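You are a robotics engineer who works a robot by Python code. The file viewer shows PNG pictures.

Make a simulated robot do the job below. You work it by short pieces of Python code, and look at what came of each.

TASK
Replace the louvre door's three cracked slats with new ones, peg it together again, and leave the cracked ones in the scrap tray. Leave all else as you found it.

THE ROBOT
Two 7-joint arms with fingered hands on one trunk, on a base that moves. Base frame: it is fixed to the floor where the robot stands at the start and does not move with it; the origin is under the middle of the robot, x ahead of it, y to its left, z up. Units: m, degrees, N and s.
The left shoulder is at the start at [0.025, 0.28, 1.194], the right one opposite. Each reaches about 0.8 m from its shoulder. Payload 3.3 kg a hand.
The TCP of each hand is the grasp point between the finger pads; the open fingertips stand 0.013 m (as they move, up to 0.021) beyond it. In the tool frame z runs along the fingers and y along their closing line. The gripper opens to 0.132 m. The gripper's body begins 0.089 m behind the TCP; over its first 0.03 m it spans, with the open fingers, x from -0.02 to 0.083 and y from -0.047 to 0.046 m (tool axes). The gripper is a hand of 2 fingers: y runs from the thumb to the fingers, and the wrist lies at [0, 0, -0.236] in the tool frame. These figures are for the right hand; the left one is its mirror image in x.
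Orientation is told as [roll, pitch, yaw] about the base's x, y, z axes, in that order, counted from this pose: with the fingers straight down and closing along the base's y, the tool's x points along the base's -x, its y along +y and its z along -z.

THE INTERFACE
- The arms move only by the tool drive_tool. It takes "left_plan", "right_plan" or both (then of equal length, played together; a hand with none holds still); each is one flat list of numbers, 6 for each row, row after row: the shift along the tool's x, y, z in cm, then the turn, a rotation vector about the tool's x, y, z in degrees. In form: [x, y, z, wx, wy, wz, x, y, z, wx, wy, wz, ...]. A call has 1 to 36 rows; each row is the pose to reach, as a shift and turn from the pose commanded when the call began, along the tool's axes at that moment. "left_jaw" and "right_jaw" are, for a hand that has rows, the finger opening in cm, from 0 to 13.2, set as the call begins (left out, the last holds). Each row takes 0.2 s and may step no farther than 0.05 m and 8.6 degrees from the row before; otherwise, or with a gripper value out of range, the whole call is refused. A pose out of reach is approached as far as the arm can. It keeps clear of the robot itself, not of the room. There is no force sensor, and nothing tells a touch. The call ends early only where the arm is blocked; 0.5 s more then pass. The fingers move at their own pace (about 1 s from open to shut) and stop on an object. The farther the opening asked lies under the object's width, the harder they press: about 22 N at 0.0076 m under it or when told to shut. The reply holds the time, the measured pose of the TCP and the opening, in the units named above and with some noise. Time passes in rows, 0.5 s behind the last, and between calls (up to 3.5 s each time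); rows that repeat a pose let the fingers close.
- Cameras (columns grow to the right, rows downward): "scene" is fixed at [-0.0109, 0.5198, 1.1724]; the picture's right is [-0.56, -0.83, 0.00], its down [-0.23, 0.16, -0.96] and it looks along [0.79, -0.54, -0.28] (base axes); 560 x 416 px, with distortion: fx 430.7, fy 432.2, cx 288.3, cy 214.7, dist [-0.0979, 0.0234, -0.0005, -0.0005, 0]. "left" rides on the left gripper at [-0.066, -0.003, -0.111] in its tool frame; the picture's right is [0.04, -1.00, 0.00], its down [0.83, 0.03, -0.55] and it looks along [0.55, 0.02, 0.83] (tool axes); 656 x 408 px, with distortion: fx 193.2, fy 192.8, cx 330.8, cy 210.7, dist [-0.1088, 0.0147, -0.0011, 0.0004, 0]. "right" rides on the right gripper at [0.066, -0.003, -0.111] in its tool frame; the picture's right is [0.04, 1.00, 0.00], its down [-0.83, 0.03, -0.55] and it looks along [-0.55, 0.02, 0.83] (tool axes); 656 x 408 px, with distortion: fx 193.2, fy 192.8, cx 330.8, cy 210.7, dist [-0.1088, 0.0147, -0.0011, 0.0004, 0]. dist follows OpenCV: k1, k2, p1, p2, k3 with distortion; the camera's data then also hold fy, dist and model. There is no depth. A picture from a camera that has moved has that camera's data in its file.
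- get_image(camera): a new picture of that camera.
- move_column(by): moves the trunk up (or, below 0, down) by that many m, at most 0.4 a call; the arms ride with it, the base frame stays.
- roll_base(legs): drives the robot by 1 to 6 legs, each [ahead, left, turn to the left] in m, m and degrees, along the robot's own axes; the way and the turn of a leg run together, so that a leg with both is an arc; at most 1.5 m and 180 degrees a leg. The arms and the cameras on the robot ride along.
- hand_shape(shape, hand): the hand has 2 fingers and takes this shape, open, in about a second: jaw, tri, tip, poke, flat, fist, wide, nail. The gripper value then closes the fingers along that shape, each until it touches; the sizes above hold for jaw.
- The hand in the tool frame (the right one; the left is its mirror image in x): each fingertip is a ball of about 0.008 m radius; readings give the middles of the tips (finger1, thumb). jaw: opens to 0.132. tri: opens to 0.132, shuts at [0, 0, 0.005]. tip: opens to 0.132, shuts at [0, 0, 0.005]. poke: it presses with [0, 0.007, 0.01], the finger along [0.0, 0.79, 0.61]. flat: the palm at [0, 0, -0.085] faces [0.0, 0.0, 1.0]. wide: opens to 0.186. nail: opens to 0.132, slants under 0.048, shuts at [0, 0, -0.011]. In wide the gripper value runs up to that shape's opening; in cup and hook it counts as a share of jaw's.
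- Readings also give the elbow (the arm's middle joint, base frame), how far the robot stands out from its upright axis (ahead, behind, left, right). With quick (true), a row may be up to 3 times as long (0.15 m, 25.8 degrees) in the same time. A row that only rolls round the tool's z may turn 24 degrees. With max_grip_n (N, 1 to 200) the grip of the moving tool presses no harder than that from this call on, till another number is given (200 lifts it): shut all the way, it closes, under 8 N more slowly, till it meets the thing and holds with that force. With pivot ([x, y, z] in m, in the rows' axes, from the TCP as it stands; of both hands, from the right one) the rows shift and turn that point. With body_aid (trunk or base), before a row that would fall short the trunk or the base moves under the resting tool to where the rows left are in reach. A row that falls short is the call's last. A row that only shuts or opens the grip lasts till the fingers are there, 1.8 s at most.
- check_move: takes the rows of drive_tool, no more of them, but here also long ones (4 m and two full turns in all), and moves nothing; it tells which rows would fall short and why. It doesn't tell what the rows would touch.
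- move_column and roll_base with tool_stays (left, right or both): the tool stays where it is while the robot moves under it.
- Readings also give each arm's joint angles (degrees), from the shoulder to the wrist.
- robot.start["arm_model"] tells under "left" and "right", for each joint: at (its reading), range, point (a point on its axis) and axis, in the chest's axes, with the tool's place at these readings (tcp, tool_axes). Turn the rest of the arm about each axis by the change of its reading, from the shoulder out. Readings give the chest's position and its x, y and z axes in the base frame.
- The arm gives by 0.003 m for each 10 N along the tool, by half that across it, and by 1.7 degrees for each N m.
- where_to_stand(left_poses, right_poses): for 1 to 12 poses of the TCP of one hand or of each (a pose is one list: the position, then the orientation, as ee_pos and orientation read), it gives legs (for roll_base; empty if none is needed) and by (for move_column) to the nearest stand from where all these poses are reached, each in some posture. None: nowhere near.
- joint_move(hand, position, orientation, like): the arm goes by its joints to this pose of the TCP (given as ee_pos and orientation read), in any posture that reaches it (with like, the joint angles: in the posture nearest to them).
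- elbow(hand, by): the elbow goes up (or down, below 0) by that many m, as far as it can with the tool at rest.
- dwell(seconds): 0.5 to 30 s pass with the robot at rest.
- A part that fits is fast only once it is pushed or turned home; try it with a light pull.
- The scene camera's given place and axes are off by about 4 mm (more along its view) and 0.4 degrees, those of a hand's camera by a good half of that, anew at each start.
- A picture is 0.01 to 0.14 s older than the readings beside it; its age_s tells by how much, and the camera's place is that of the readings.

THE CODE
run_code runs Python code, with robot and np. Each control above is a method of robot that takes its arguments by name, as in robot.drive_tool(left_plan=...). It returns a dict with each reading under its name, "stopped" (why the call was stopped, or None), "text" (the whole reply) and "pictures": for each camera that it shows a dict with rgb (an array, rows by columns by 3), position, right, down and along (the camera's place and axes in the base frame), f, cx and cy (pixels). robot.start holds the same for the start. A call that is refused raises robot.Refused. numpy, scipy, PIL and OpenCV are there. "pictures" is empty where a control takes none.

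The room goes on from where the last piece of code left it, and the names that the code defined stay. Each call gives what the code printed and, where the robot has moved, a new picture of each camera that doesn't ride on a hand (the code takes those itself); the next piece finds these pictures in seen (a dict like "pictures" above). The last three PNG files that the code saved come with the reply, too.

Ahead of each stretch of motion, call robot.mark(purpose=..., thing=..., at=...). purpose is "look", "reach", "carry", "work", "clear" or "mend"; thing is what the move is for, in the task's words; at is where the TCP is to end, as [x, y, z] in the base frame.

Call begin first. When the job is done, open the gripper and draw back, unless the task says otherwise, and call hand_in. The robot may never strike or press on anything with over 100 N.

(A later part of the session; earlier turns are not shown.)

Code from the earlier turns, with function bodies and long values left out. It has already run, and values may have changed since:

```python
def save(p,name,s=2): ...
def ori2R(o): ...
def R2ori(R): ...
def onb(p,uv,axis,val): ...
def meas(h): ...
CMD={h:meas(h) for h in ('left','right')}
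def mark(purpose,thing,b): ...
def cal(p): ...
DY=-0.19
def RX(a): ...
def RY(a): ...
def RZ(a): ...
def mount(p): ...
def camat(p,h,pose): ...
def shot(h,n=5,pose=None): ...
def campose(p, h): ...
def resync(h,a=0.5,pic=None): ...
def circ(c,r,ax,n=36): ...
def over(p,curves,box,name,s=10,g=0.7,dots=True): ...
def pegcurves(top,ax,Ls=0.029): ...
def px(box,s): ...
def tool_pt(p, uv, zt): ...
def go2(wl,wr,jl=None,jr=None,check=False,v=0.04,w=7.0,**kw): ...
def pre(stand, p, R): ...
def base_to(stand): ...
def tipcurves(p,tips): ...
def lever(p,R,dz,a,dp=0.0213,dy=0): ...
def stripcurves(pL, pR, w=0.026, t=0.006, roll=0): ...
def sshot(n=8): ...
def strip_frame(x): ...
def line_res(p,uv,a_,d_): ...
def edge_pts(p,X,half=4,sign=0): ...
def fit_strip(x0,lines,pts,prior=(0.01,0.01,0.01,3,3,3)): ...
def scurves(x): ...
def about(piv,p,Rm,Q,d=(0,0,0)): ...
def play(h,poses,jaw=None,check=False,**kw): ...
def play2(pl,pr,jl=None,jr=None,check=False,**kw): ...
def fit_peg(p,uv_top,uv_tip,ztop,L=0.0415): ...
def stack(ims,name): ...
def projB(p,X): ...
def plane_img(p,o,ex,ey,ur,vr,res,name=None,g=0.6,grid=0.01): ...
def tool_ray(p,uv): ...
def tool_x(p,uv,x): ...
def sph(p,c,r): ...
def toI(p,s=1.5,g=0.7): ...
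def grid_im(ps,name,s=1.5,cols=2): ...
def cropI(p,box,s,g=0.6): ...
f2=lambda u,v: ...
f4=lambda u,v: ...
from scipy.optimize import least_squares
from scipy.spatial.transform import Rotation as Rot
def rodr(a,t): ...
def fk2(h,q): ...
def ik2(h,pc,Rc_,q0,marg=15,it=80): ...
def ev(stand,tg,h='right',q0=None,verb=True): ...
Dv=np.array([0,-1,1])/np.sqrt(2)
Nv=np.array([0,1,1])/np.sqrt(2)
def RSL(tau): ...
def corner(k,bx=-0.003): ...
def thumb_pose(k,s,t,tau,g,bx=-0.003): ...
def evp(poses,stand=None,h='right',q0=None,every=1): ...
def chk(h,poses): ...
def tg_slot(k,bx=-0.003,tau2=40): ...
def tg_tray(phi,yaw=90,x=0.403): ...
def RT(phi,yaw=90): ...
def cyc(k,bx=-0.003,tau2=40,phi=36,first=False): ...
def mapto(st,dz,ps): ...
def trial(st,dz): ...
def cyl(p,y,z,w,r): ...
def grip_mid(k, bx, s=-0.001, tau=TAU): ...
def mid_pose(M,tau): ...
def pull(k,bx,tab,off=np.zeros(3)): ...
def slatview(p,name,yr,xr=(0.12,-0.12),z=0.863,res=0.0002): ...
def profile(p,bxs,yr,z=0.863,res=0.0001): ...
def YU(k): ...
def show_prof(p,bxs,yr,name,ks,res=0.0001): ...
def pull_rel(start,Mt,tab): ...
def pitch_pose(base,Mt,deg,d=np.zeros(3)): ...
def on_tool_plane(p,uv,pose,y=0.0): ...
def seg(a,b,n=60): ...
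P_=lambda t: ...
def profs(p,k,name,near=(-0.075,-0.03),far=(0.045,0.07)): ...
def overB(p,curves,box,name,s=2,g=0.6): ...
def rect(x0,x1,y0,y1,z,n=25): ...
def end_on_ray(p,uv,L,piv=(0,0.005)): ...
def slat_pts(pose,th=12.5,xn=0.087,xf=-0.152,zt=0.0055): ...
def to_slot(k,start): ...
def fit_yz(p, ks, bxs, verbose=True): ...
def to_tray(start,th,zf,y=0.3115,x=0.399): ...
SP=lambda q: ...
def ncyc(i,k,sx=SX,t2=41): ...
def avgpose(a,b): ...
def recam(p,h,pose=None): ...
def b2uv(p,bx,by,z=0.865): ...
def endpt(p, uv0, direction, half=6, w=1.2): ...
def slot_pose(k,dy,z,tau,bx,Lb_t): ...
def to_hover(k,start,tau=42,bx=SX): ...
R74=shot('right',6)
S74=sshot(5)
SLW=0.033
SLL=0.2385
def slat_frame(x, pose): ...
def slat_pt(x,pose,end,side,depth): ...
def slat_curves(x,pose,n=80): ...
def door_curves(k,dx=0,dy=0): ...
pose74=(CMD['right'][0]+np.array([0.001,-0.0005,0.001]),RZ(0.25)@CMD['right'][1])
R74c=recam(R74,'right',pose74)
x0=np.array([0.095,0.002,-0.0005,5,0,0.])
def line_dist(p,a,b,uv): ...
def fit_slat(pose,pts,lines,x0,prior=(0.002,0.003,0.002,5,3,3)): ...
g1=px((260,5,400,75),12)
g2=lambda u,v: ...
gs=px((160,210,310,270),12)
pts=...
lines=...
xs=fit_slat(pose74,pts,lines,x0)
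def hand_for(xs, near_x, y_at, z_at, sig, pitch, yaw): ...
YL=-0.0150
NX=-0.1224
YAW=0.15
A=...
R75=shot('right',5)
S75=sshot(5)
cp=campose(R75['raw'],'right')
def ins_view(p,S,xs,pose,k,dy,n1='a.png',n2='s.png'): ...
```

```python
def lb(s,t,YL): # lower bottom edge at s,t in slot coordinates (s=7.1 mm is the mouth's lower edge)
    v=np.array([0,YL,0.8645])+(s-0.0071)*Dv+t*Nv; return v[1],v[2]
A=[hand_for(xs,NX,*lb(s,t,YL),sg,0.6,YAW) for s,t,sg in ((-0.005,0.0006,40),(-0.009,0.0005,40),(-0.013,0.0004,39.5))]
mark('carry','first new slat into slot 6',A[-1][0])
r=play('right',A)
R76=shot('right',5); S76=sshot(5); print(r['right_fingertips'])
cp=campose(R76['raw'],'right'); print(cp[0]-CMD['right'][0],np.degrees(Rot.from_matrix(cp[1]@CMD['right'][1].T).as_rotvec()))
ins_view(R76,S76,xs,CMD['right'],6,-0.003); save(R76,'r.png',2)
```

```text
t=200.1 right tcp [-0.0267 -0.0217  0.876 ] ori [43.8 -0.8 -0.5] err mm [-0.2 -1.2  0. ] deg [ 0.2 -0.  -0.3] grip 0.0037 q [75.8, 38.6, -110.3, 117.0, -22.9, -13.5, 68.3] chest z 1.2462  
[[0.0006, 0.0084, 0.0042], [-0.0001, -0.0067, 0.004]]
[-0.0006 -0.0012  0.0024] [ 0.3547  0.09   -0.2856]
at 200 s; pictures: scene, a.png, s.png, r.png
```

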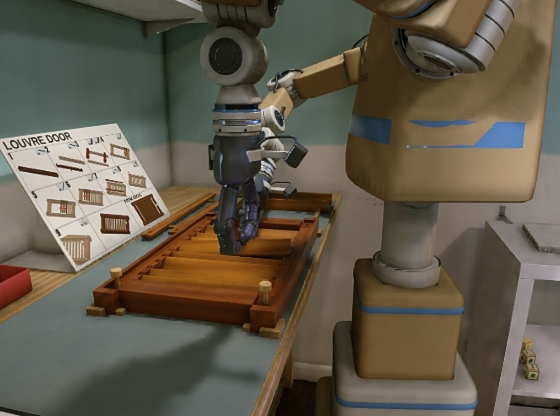

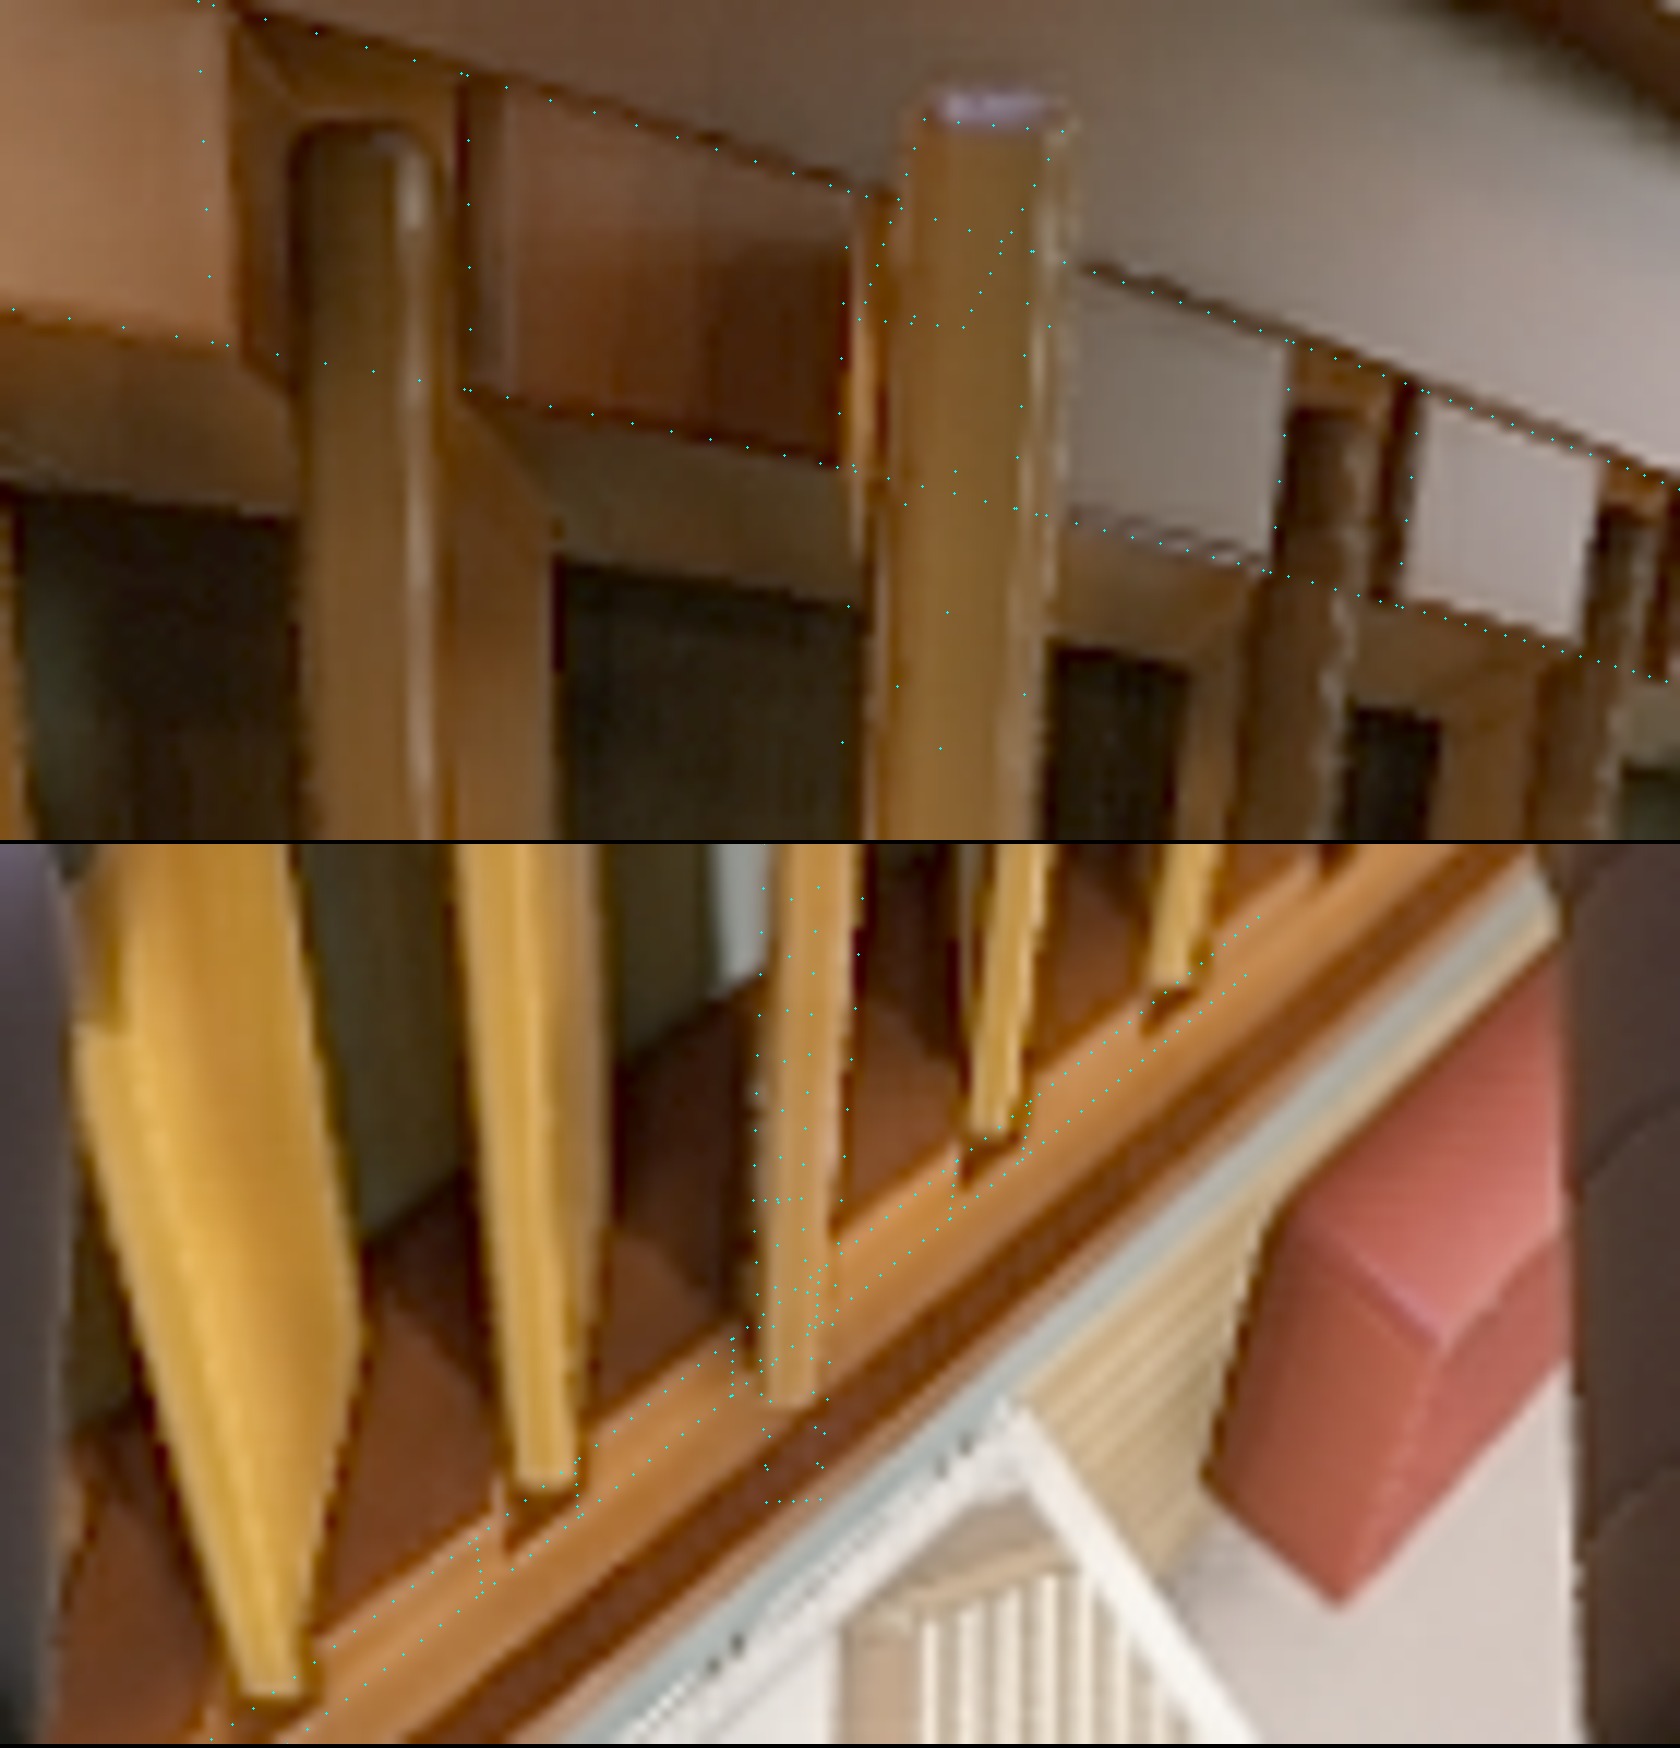

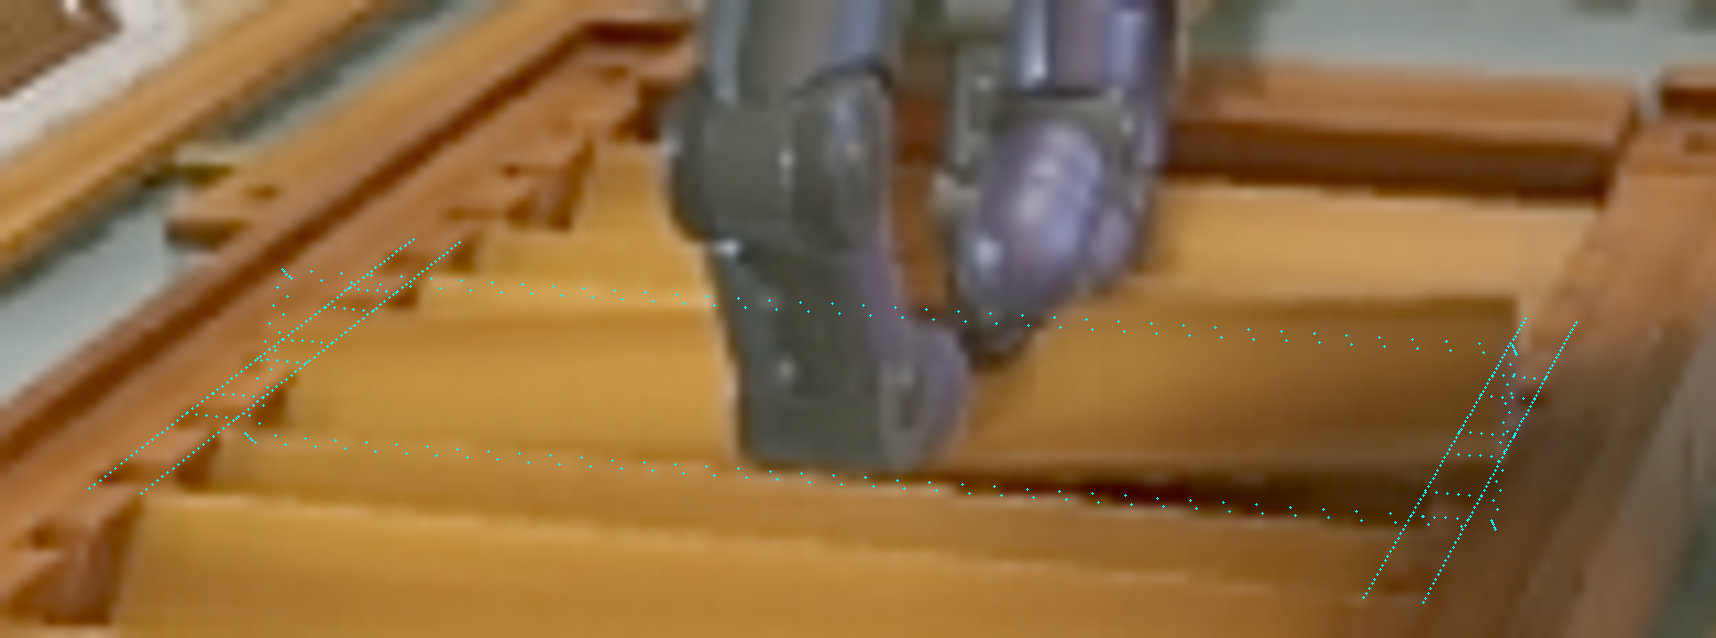

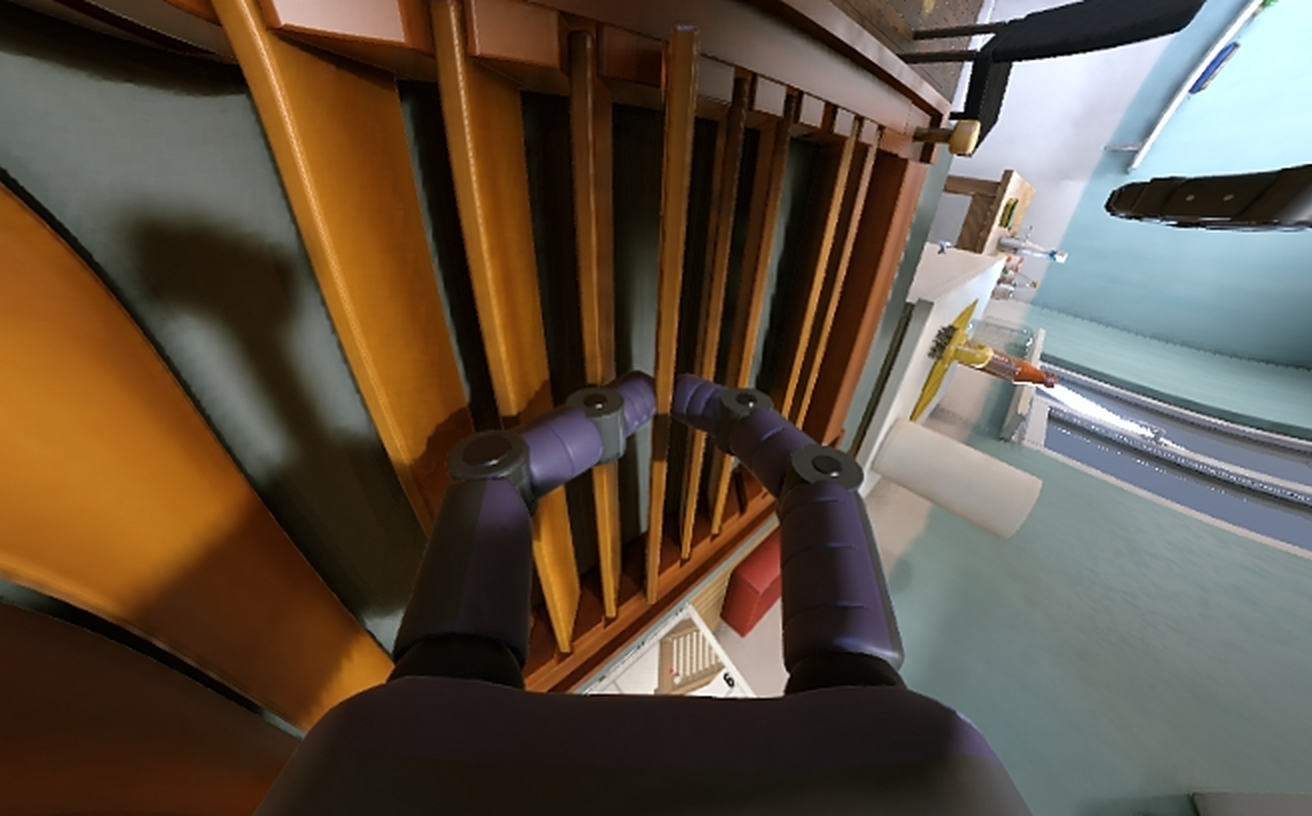

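```python
Mt=np.array([0,0.0018,0.0045]); p,R=CMD['right']; M=p+R@Mt
def at(d,droll): 
    Rn=RX(droll)@R; return M+d-Rn@Mt,Rn
ex=np.array([1.,0,0])
A=[at(0.0015*ex-0.0012*Nv+0.001*Dv,-1.5),at(0.0015*ex-0.0015*Nv-0.002*Dv,-3),at(0.0012*ex-0.0013*Nv-0.005*Dv,-4)]
mark('mend','first new slat, near end into slot 6',A[-1][0])
r=play('right',A)
R77=shot('right',5); S77=sshot(5); print(r['right_fingertips'])
cp=campose(R77['raw'],'right'); print(cp[0]-CMD['right'][0],np.degrees(Rot.from_matrix(cp[1]@CMD['right'][1].T).as_rotvec()))
ins_view(R77,S77,xs,CMD['right'],6,-0.003)
```

```text
t=201.0 right tcp [-0.0258 -0.0213  0.8743] ori [39.6 -0.8 -0.5] err mm [-0.5 -3.6  2.5] deg [ 0.  -0.  -0.3] grip 0.004 q [78.3, 35.0, -110.1, 116.7, -28.3, -15.6, 73.8] chest z 1.2461  
[[0.0006, 0.0084, 0.0042], [-0.0001, -0.0067, 0.004]]
[-0.001  -0.0014  0.0039] [ 0.0966 -0.0881 -0.3093]
at 201 s; pictures: scene, a.png, s.png
```

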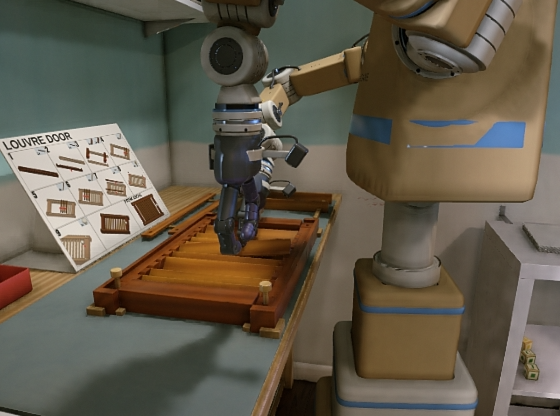

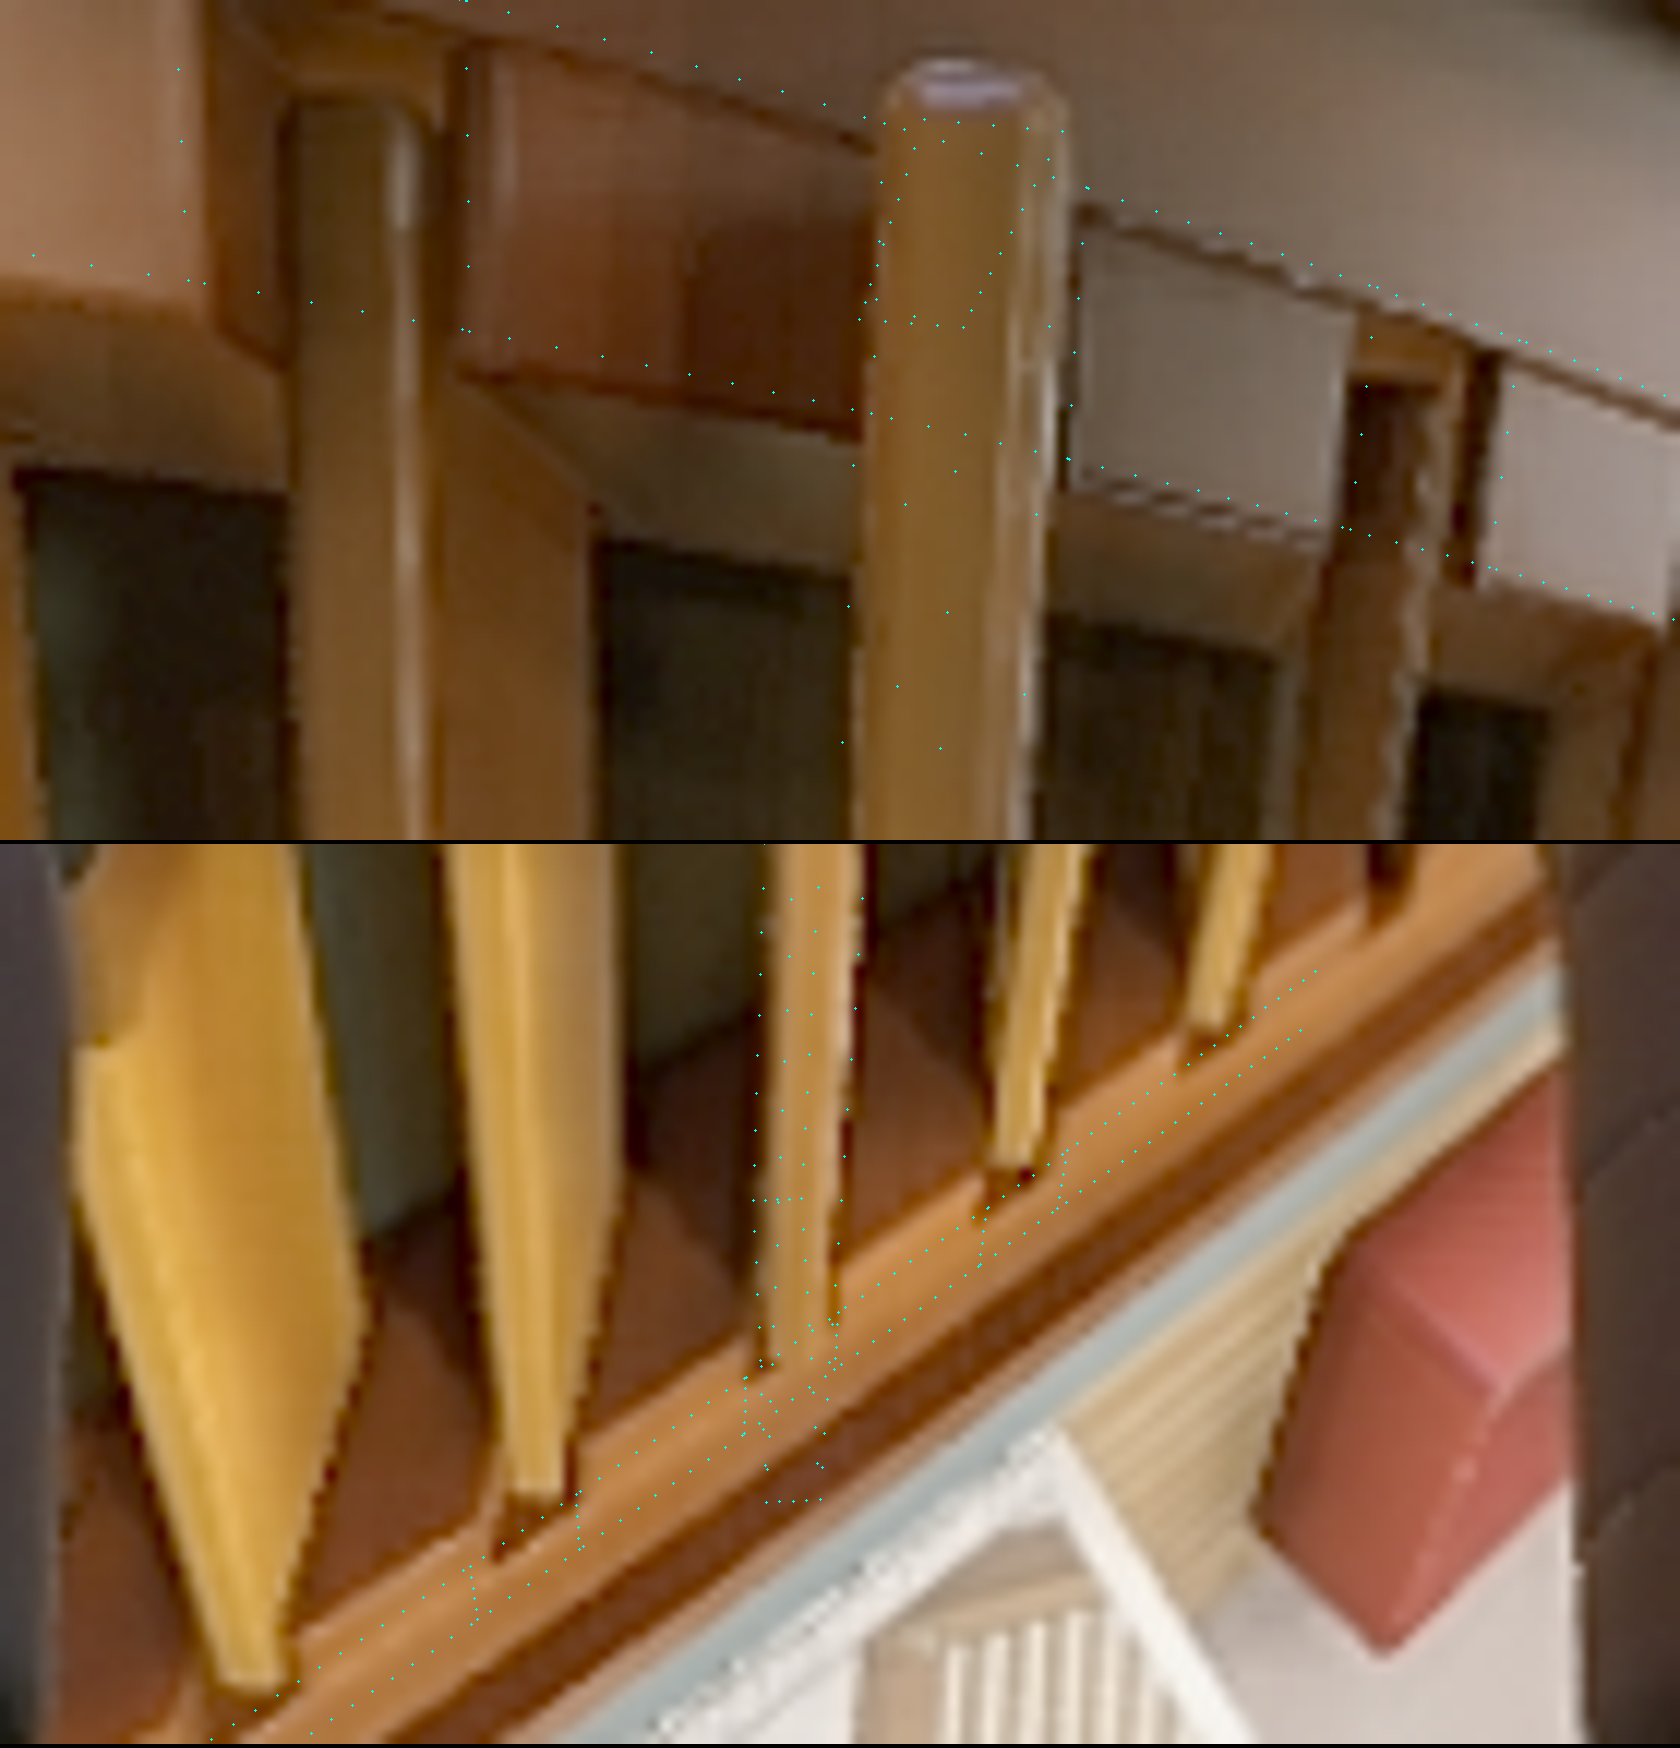

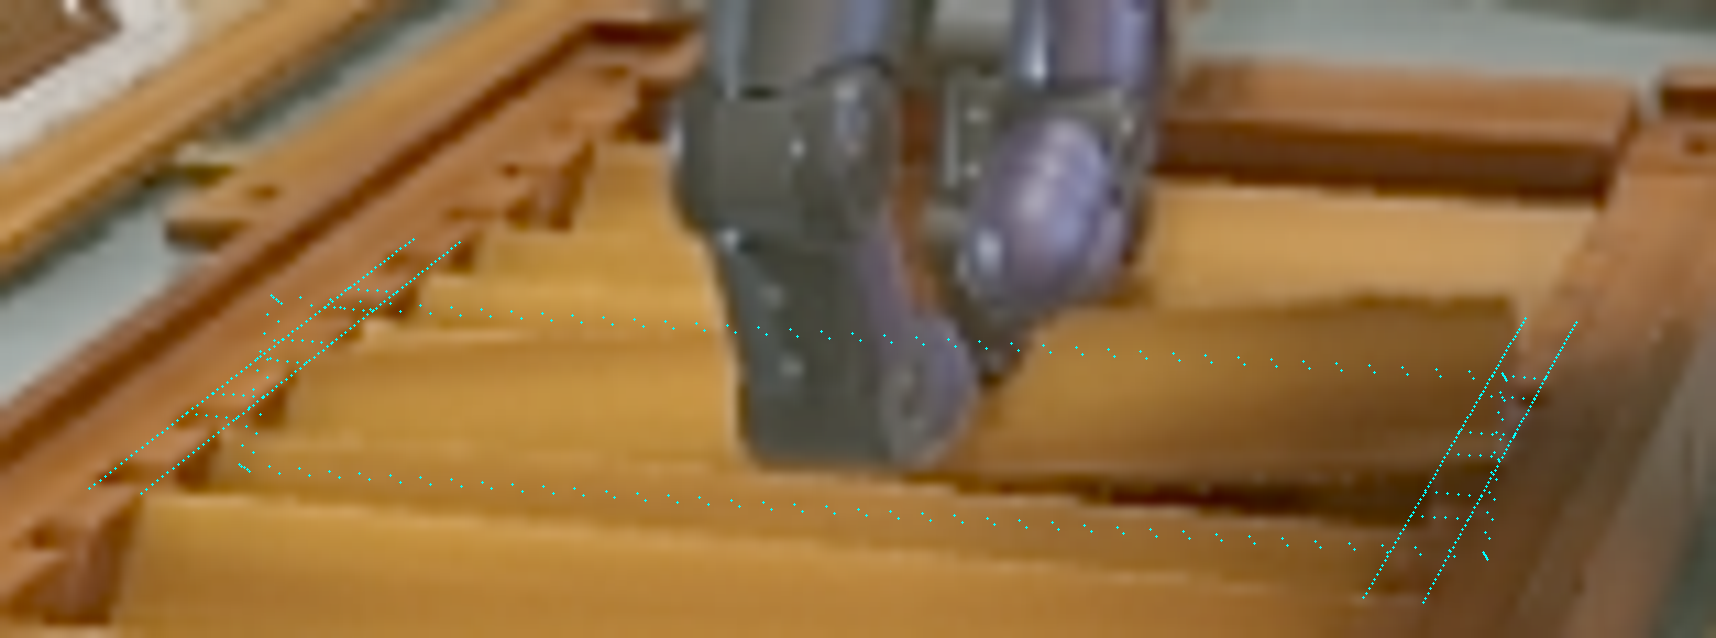

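```python
import inspect
R78=shot('right',6); S78=sshot(10)
pm=meas('right') if 'h' in inspect.signature(meas).parameters else None
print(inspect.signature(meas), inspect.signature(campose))
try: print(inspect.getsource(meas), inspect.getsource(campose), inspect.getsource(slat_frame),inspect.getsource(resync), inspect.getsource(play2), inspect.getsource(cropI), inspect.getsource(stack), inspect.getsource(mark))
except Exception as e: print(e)
print(pm)
I=cropI(R78,(0,0,656,408),2); I.save('a.png')
I=cropI(S78,(0,0,560,416),3); I.save('s.png')
```

```text
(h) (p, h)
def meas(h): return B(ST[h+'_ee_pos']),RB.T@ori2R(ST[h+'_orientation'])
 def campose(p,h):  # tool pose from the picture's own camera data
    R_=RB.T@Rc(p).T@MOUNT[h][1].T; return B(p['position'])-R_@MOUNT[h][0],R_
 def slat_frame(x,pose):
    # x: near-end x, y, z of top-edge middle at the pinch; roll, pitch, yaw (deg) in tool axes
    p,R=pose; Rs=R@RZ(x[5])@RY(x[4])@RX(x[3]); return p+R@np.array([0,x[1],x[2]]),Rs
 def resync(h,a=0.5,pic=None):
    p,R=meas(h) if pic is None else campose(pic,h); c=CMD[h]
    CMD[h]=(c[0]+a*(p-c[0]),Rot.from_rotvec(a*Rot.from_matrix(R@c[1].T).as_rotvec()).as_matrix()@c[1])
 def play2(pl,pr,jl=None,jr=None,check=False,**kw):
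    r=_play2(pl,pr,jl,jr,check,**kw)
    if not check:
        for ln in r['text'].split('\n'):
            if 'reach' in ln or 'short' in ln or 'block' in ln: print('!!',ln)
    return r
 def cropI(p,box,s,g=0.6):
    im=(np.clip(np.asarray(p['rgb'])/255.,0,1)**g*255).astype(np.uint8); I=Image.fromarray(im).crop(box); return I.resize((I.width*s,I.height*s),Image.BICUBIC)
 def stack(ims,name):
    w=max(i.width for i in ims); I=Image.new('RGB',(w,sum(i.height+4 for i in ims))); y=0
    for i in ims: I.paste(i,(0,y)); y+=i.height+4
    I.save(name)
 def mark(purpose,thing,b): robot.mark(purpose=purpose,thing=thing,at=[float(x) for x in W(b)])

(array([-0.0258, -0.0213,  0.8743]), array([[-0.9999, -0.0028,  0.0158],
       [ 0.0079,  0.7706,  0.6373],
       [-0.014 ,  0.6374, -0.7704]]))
at 201 s; pictures: a.png, s.png
```

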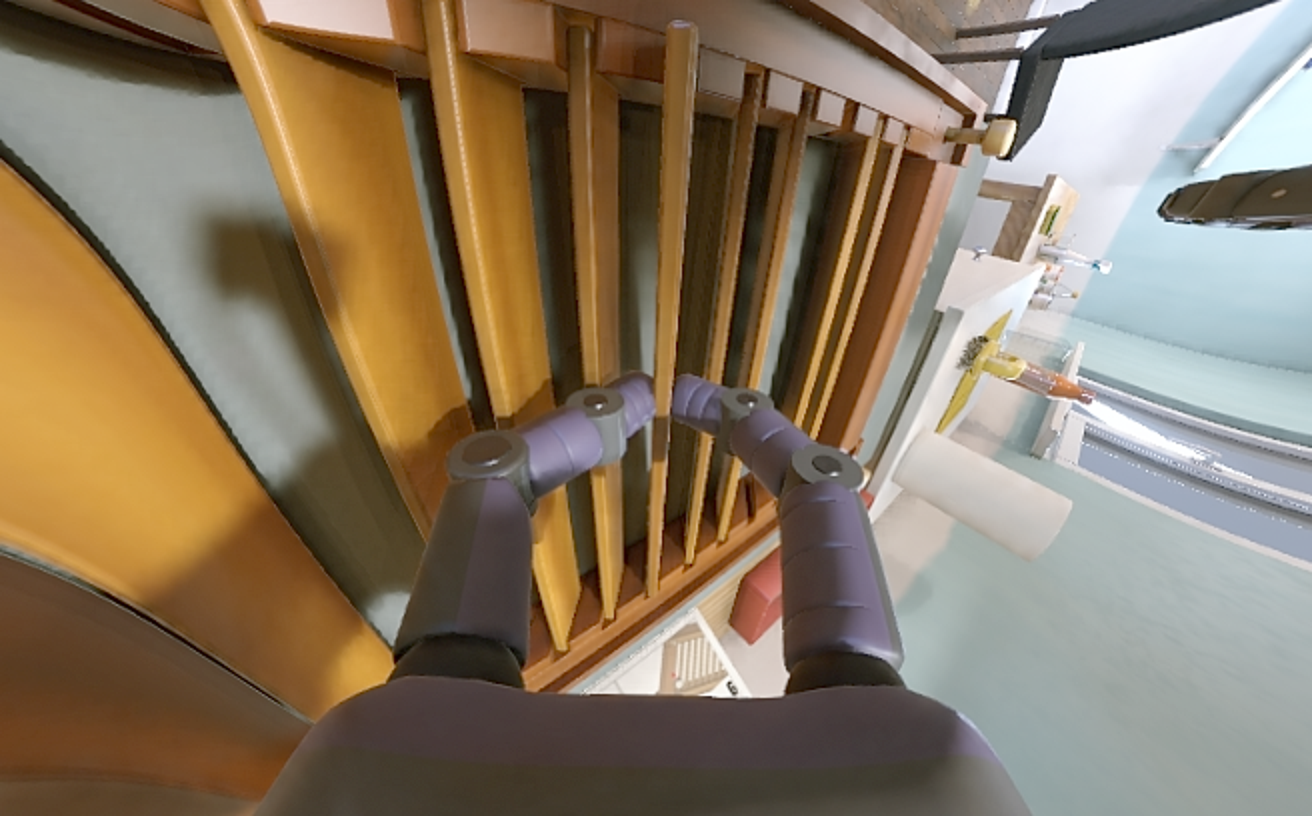

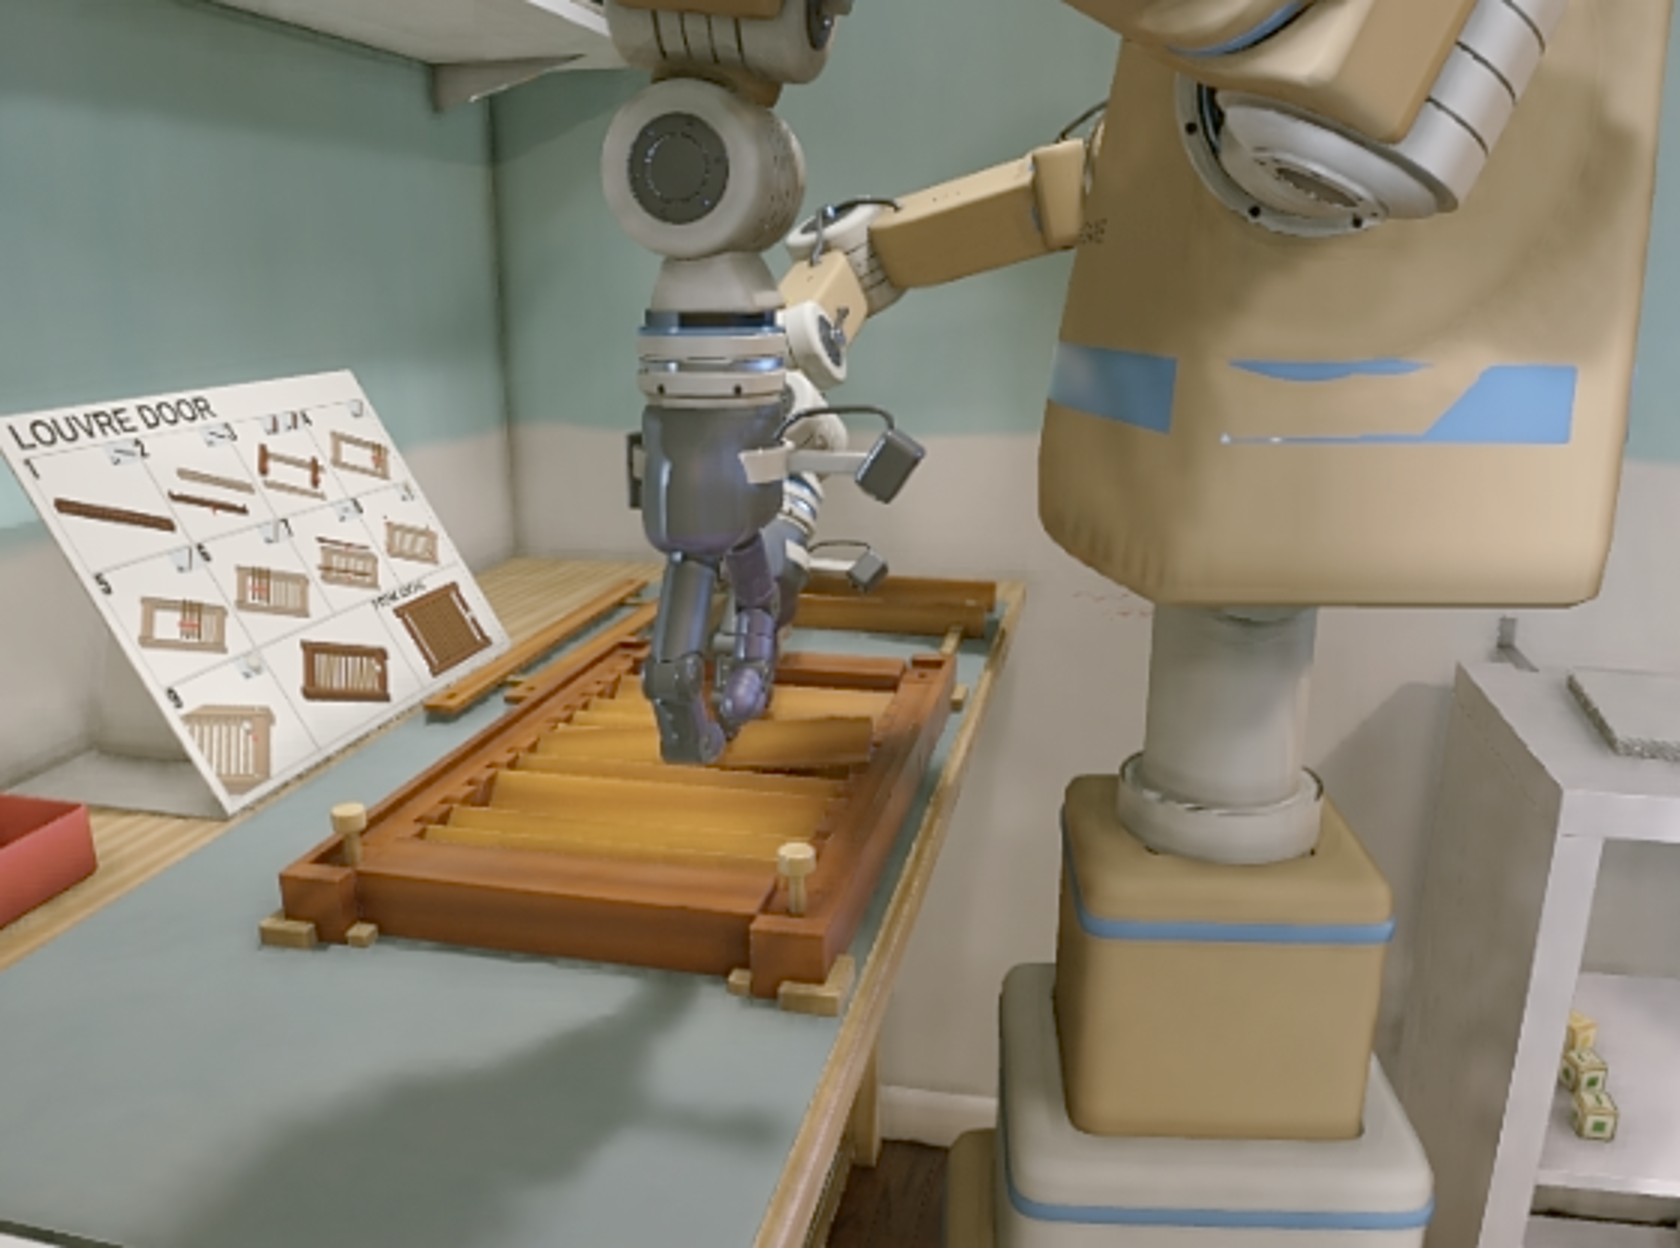

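```python
stack([cropI(R78,(290,0,400,70),14),cropI(R78,(280,260,390,330),14)],'a.png')
cropI(S78,(165,225,315,275),12).save('s.png')
print(SLL,SLW)
```

```text
0.2385 0.033
at 201 s; pictures: a.png, s.png
```

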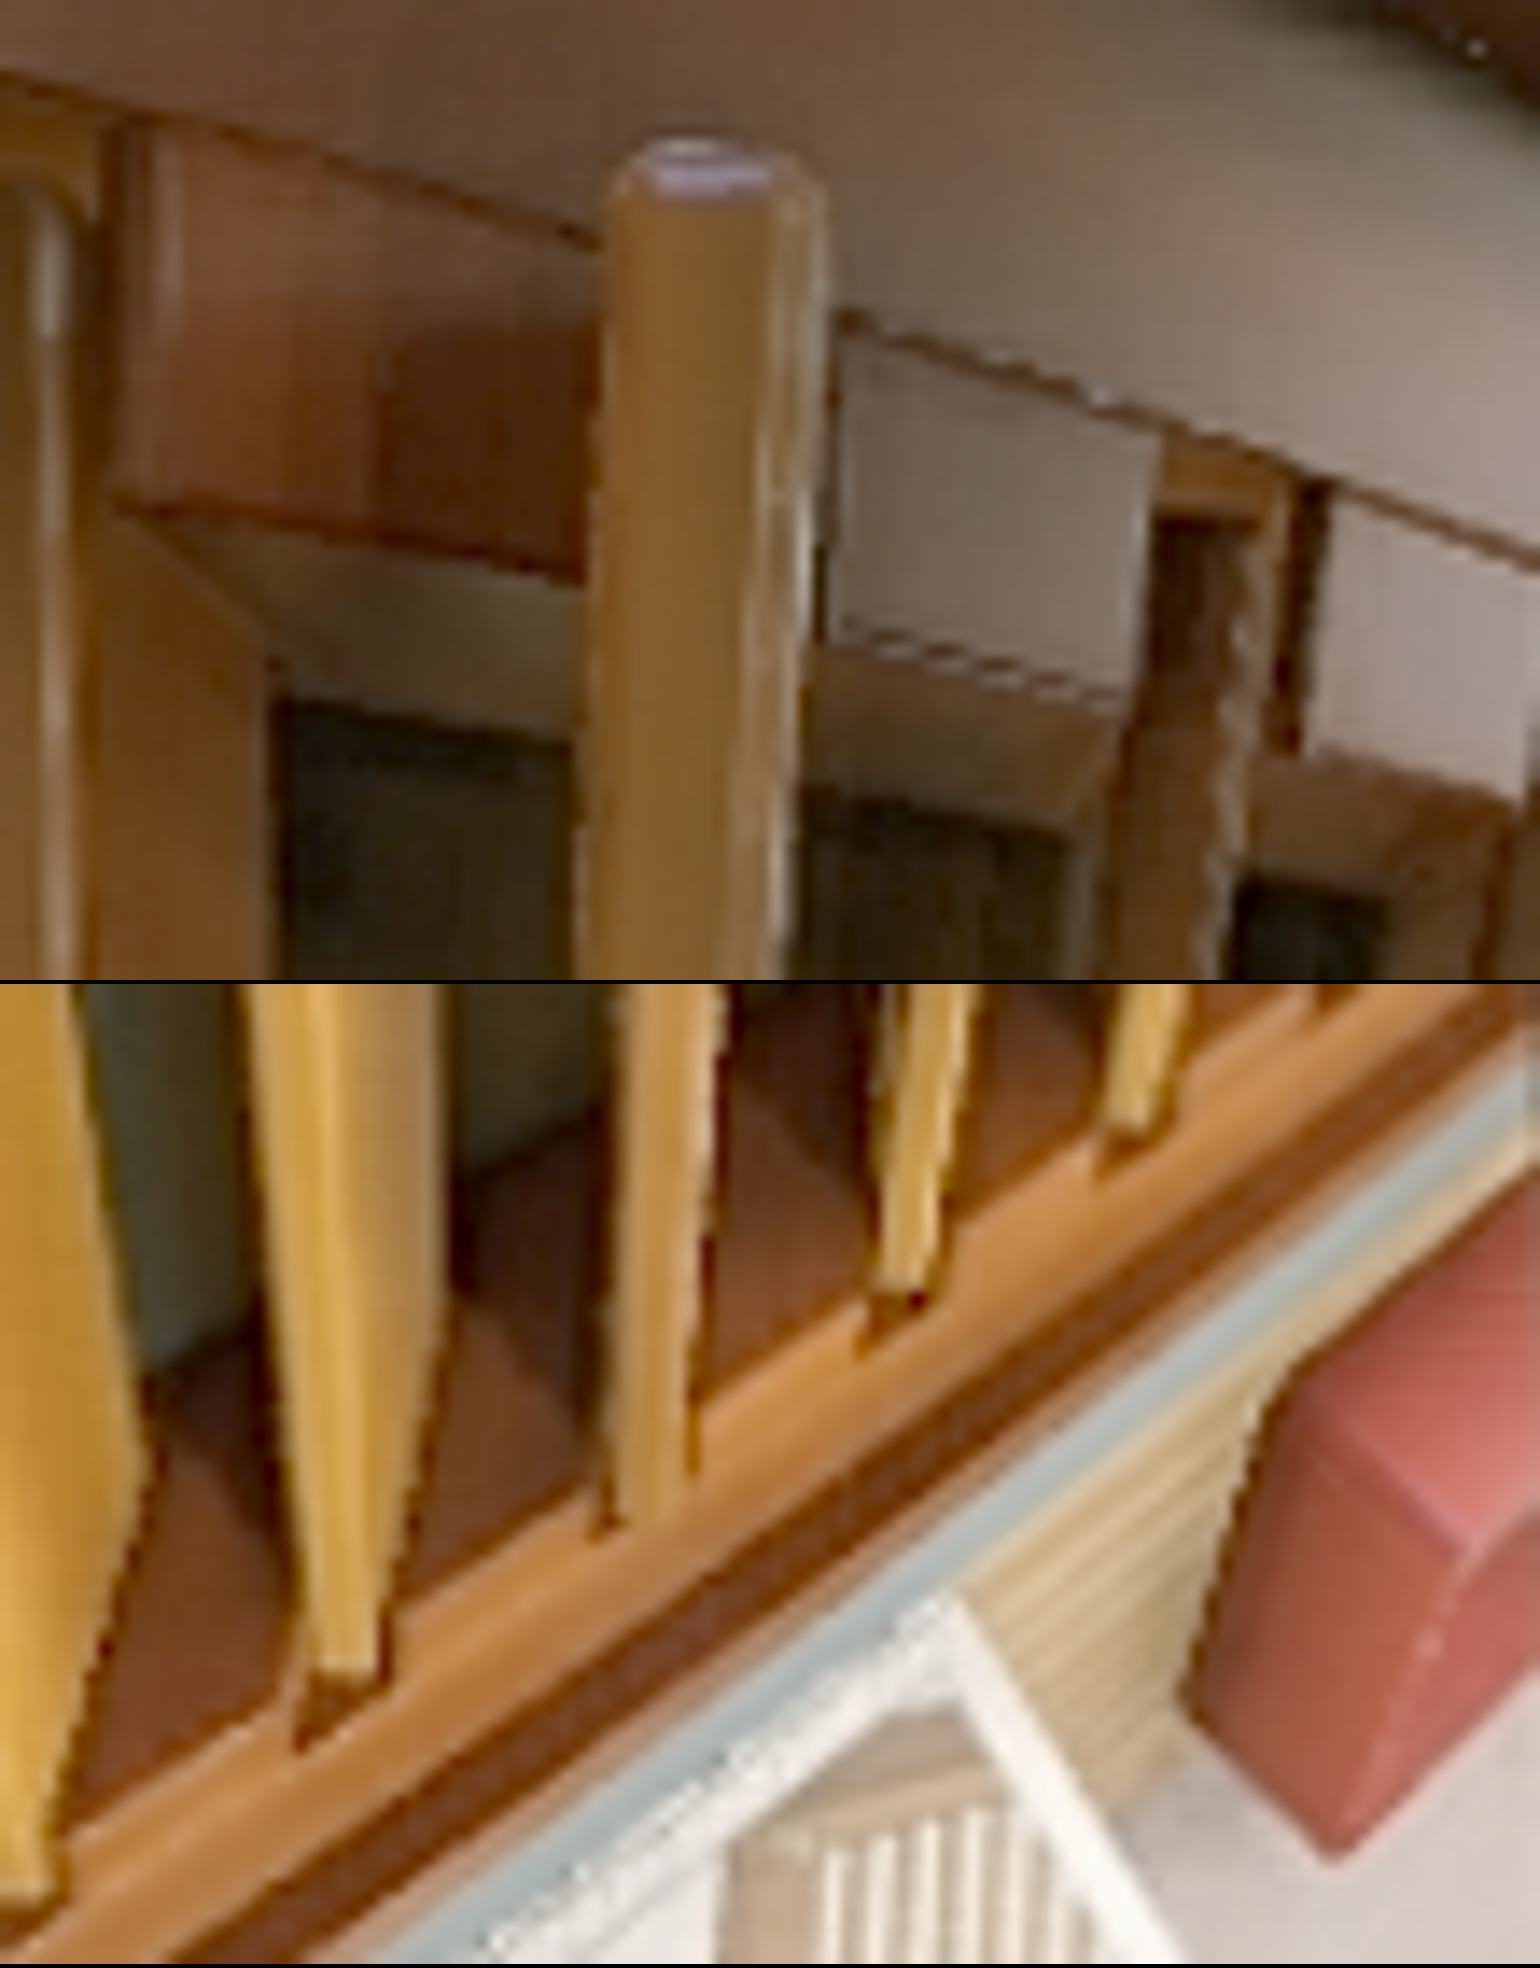

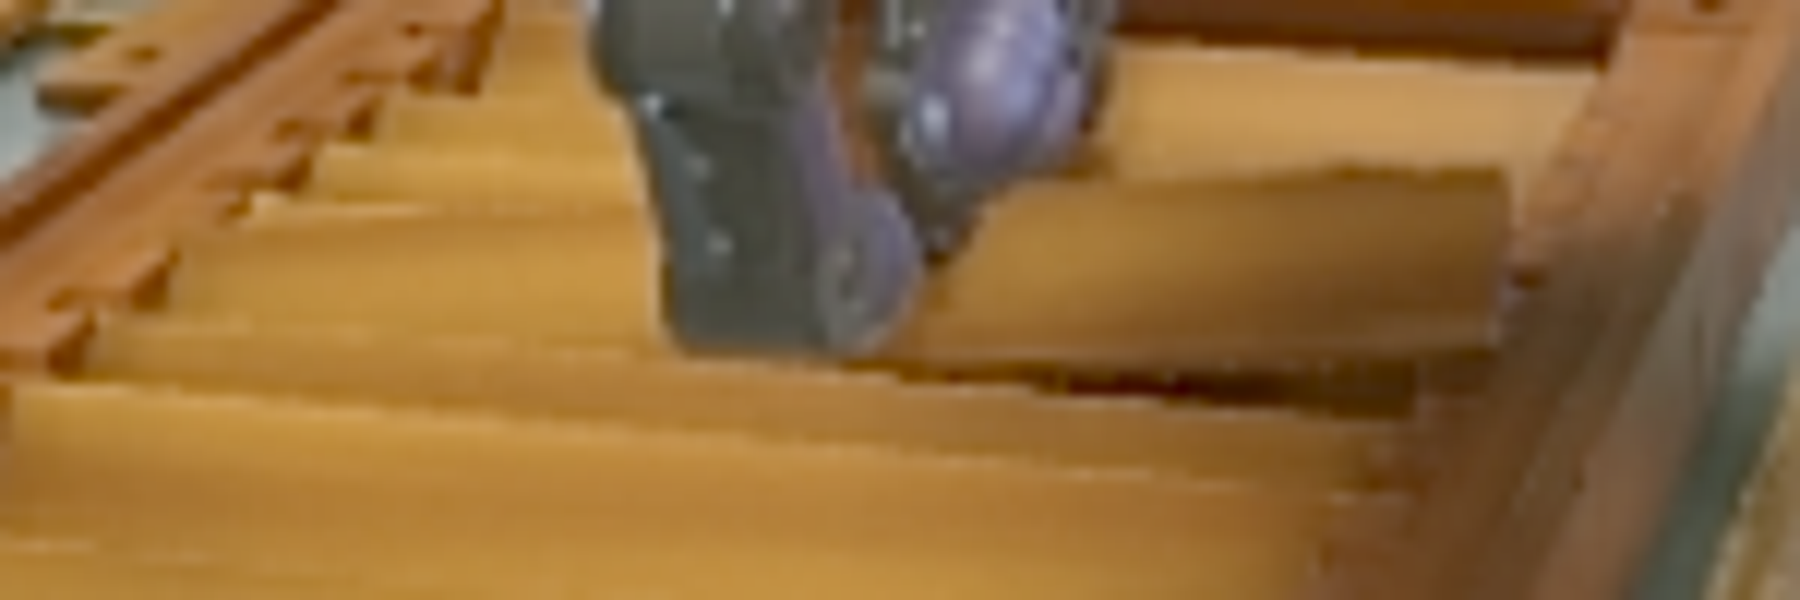

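```python
pa=avgpose(meas('right'),campose(R78['raw'],'right')); print(pa[0],CMD['right'][0])
Rp=recam(R78,'right',pa)
z=lambda u,v,b,s:(b[0]+u/s-0.5,b[1]+v/s-0.5)
bN=(290,0);bF=(280,260);bS=(165,225)
pts=[(Rp,(0,0,0),np.array(z(717,150,bN,14)),1.0),(Rp,(1,0,0),np.array(z(658,536,bF,14)),1.0),
     (S78,(0,1,0),np.array(z(1507,172,bS,12)),1.0),(S78,(0,1,1),np.array(z(1500,320,bS,12)),0.5)]
lines=[(Rp,(-1,0),np.array(z(600,400,bN,14)),1),(Rp,(1,0),np.array(z(822,400,bN,14)),1),(Rp,(-1,0),np.array(z(578,950,bN,14)),1),(Rp,(1,0),np.array(z(790,950,bN,14)),1),
       (Rp,(-1,0),np.array(z(625,30,bF,14)),1),(Rp,(1,0),np.array(z(722,30,bF,14)),1)]
x0=xs.copy(); x0[4]=7
x1=fit_slat(pa,pts,lines,x0,prior=(0.002,0.003,0.002,3,3,3))
for e in (0,1):
    for s_,d in ((-1,1),(1,1),(-1,0),(1,0)): print(e,s_,d,np.round(slat_pt(x1,pa,e,s_,d),4))
o,Rs=slat_frame(x1,pa); print(Rs)
cs=slat_curves(x1,pa,40)+door_curves(6,0,-0.003)
stack([overB(Rp,cs,(290,0,400,70),None,14),overB(Rp,cs,(280,260,390,330),None,14)],'a.png')
overB(S78,cs,(165,225,315,275),'s.png',12)
```

```text
[-0.0261 -0.0202  0.875 ] [-0.0253 -0.0177  0.8718]
x [94.3  1.3 -2.9] [0.36 7.92 0.05] res [ 0.4 -0.  -0.4 -0.  -0.4 -1.2  0.   1.1  1.4 -1.6  1.4 -1.9  1.  -0.4]
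0 -1 1 [-0.1238 -0.0098  0.8599]
0 1 1 [-0.1238 -0.006   0.863 ]
0 -1 0 [-0.1197 -0.0305  0.8852]
0 1 0 [-0.1198 -0.0267  0.8884]
1 -1 1 [0.113  0.0092 0.8378]
1 1 1 [0.1129 0.013  0.841 ]
1 -1 0 [ 0.117  -0.0116  0.8632]
1 1 0 [ 0.117  -0.0077  0.8664]
[[-0.9925 -0.0032 -0.1219]
 [-0.0796  0.7743  0.6278]
 [ 0.0924  0.6329 -0.7687]]
at 201 s; pictures: a.png, s.png
```

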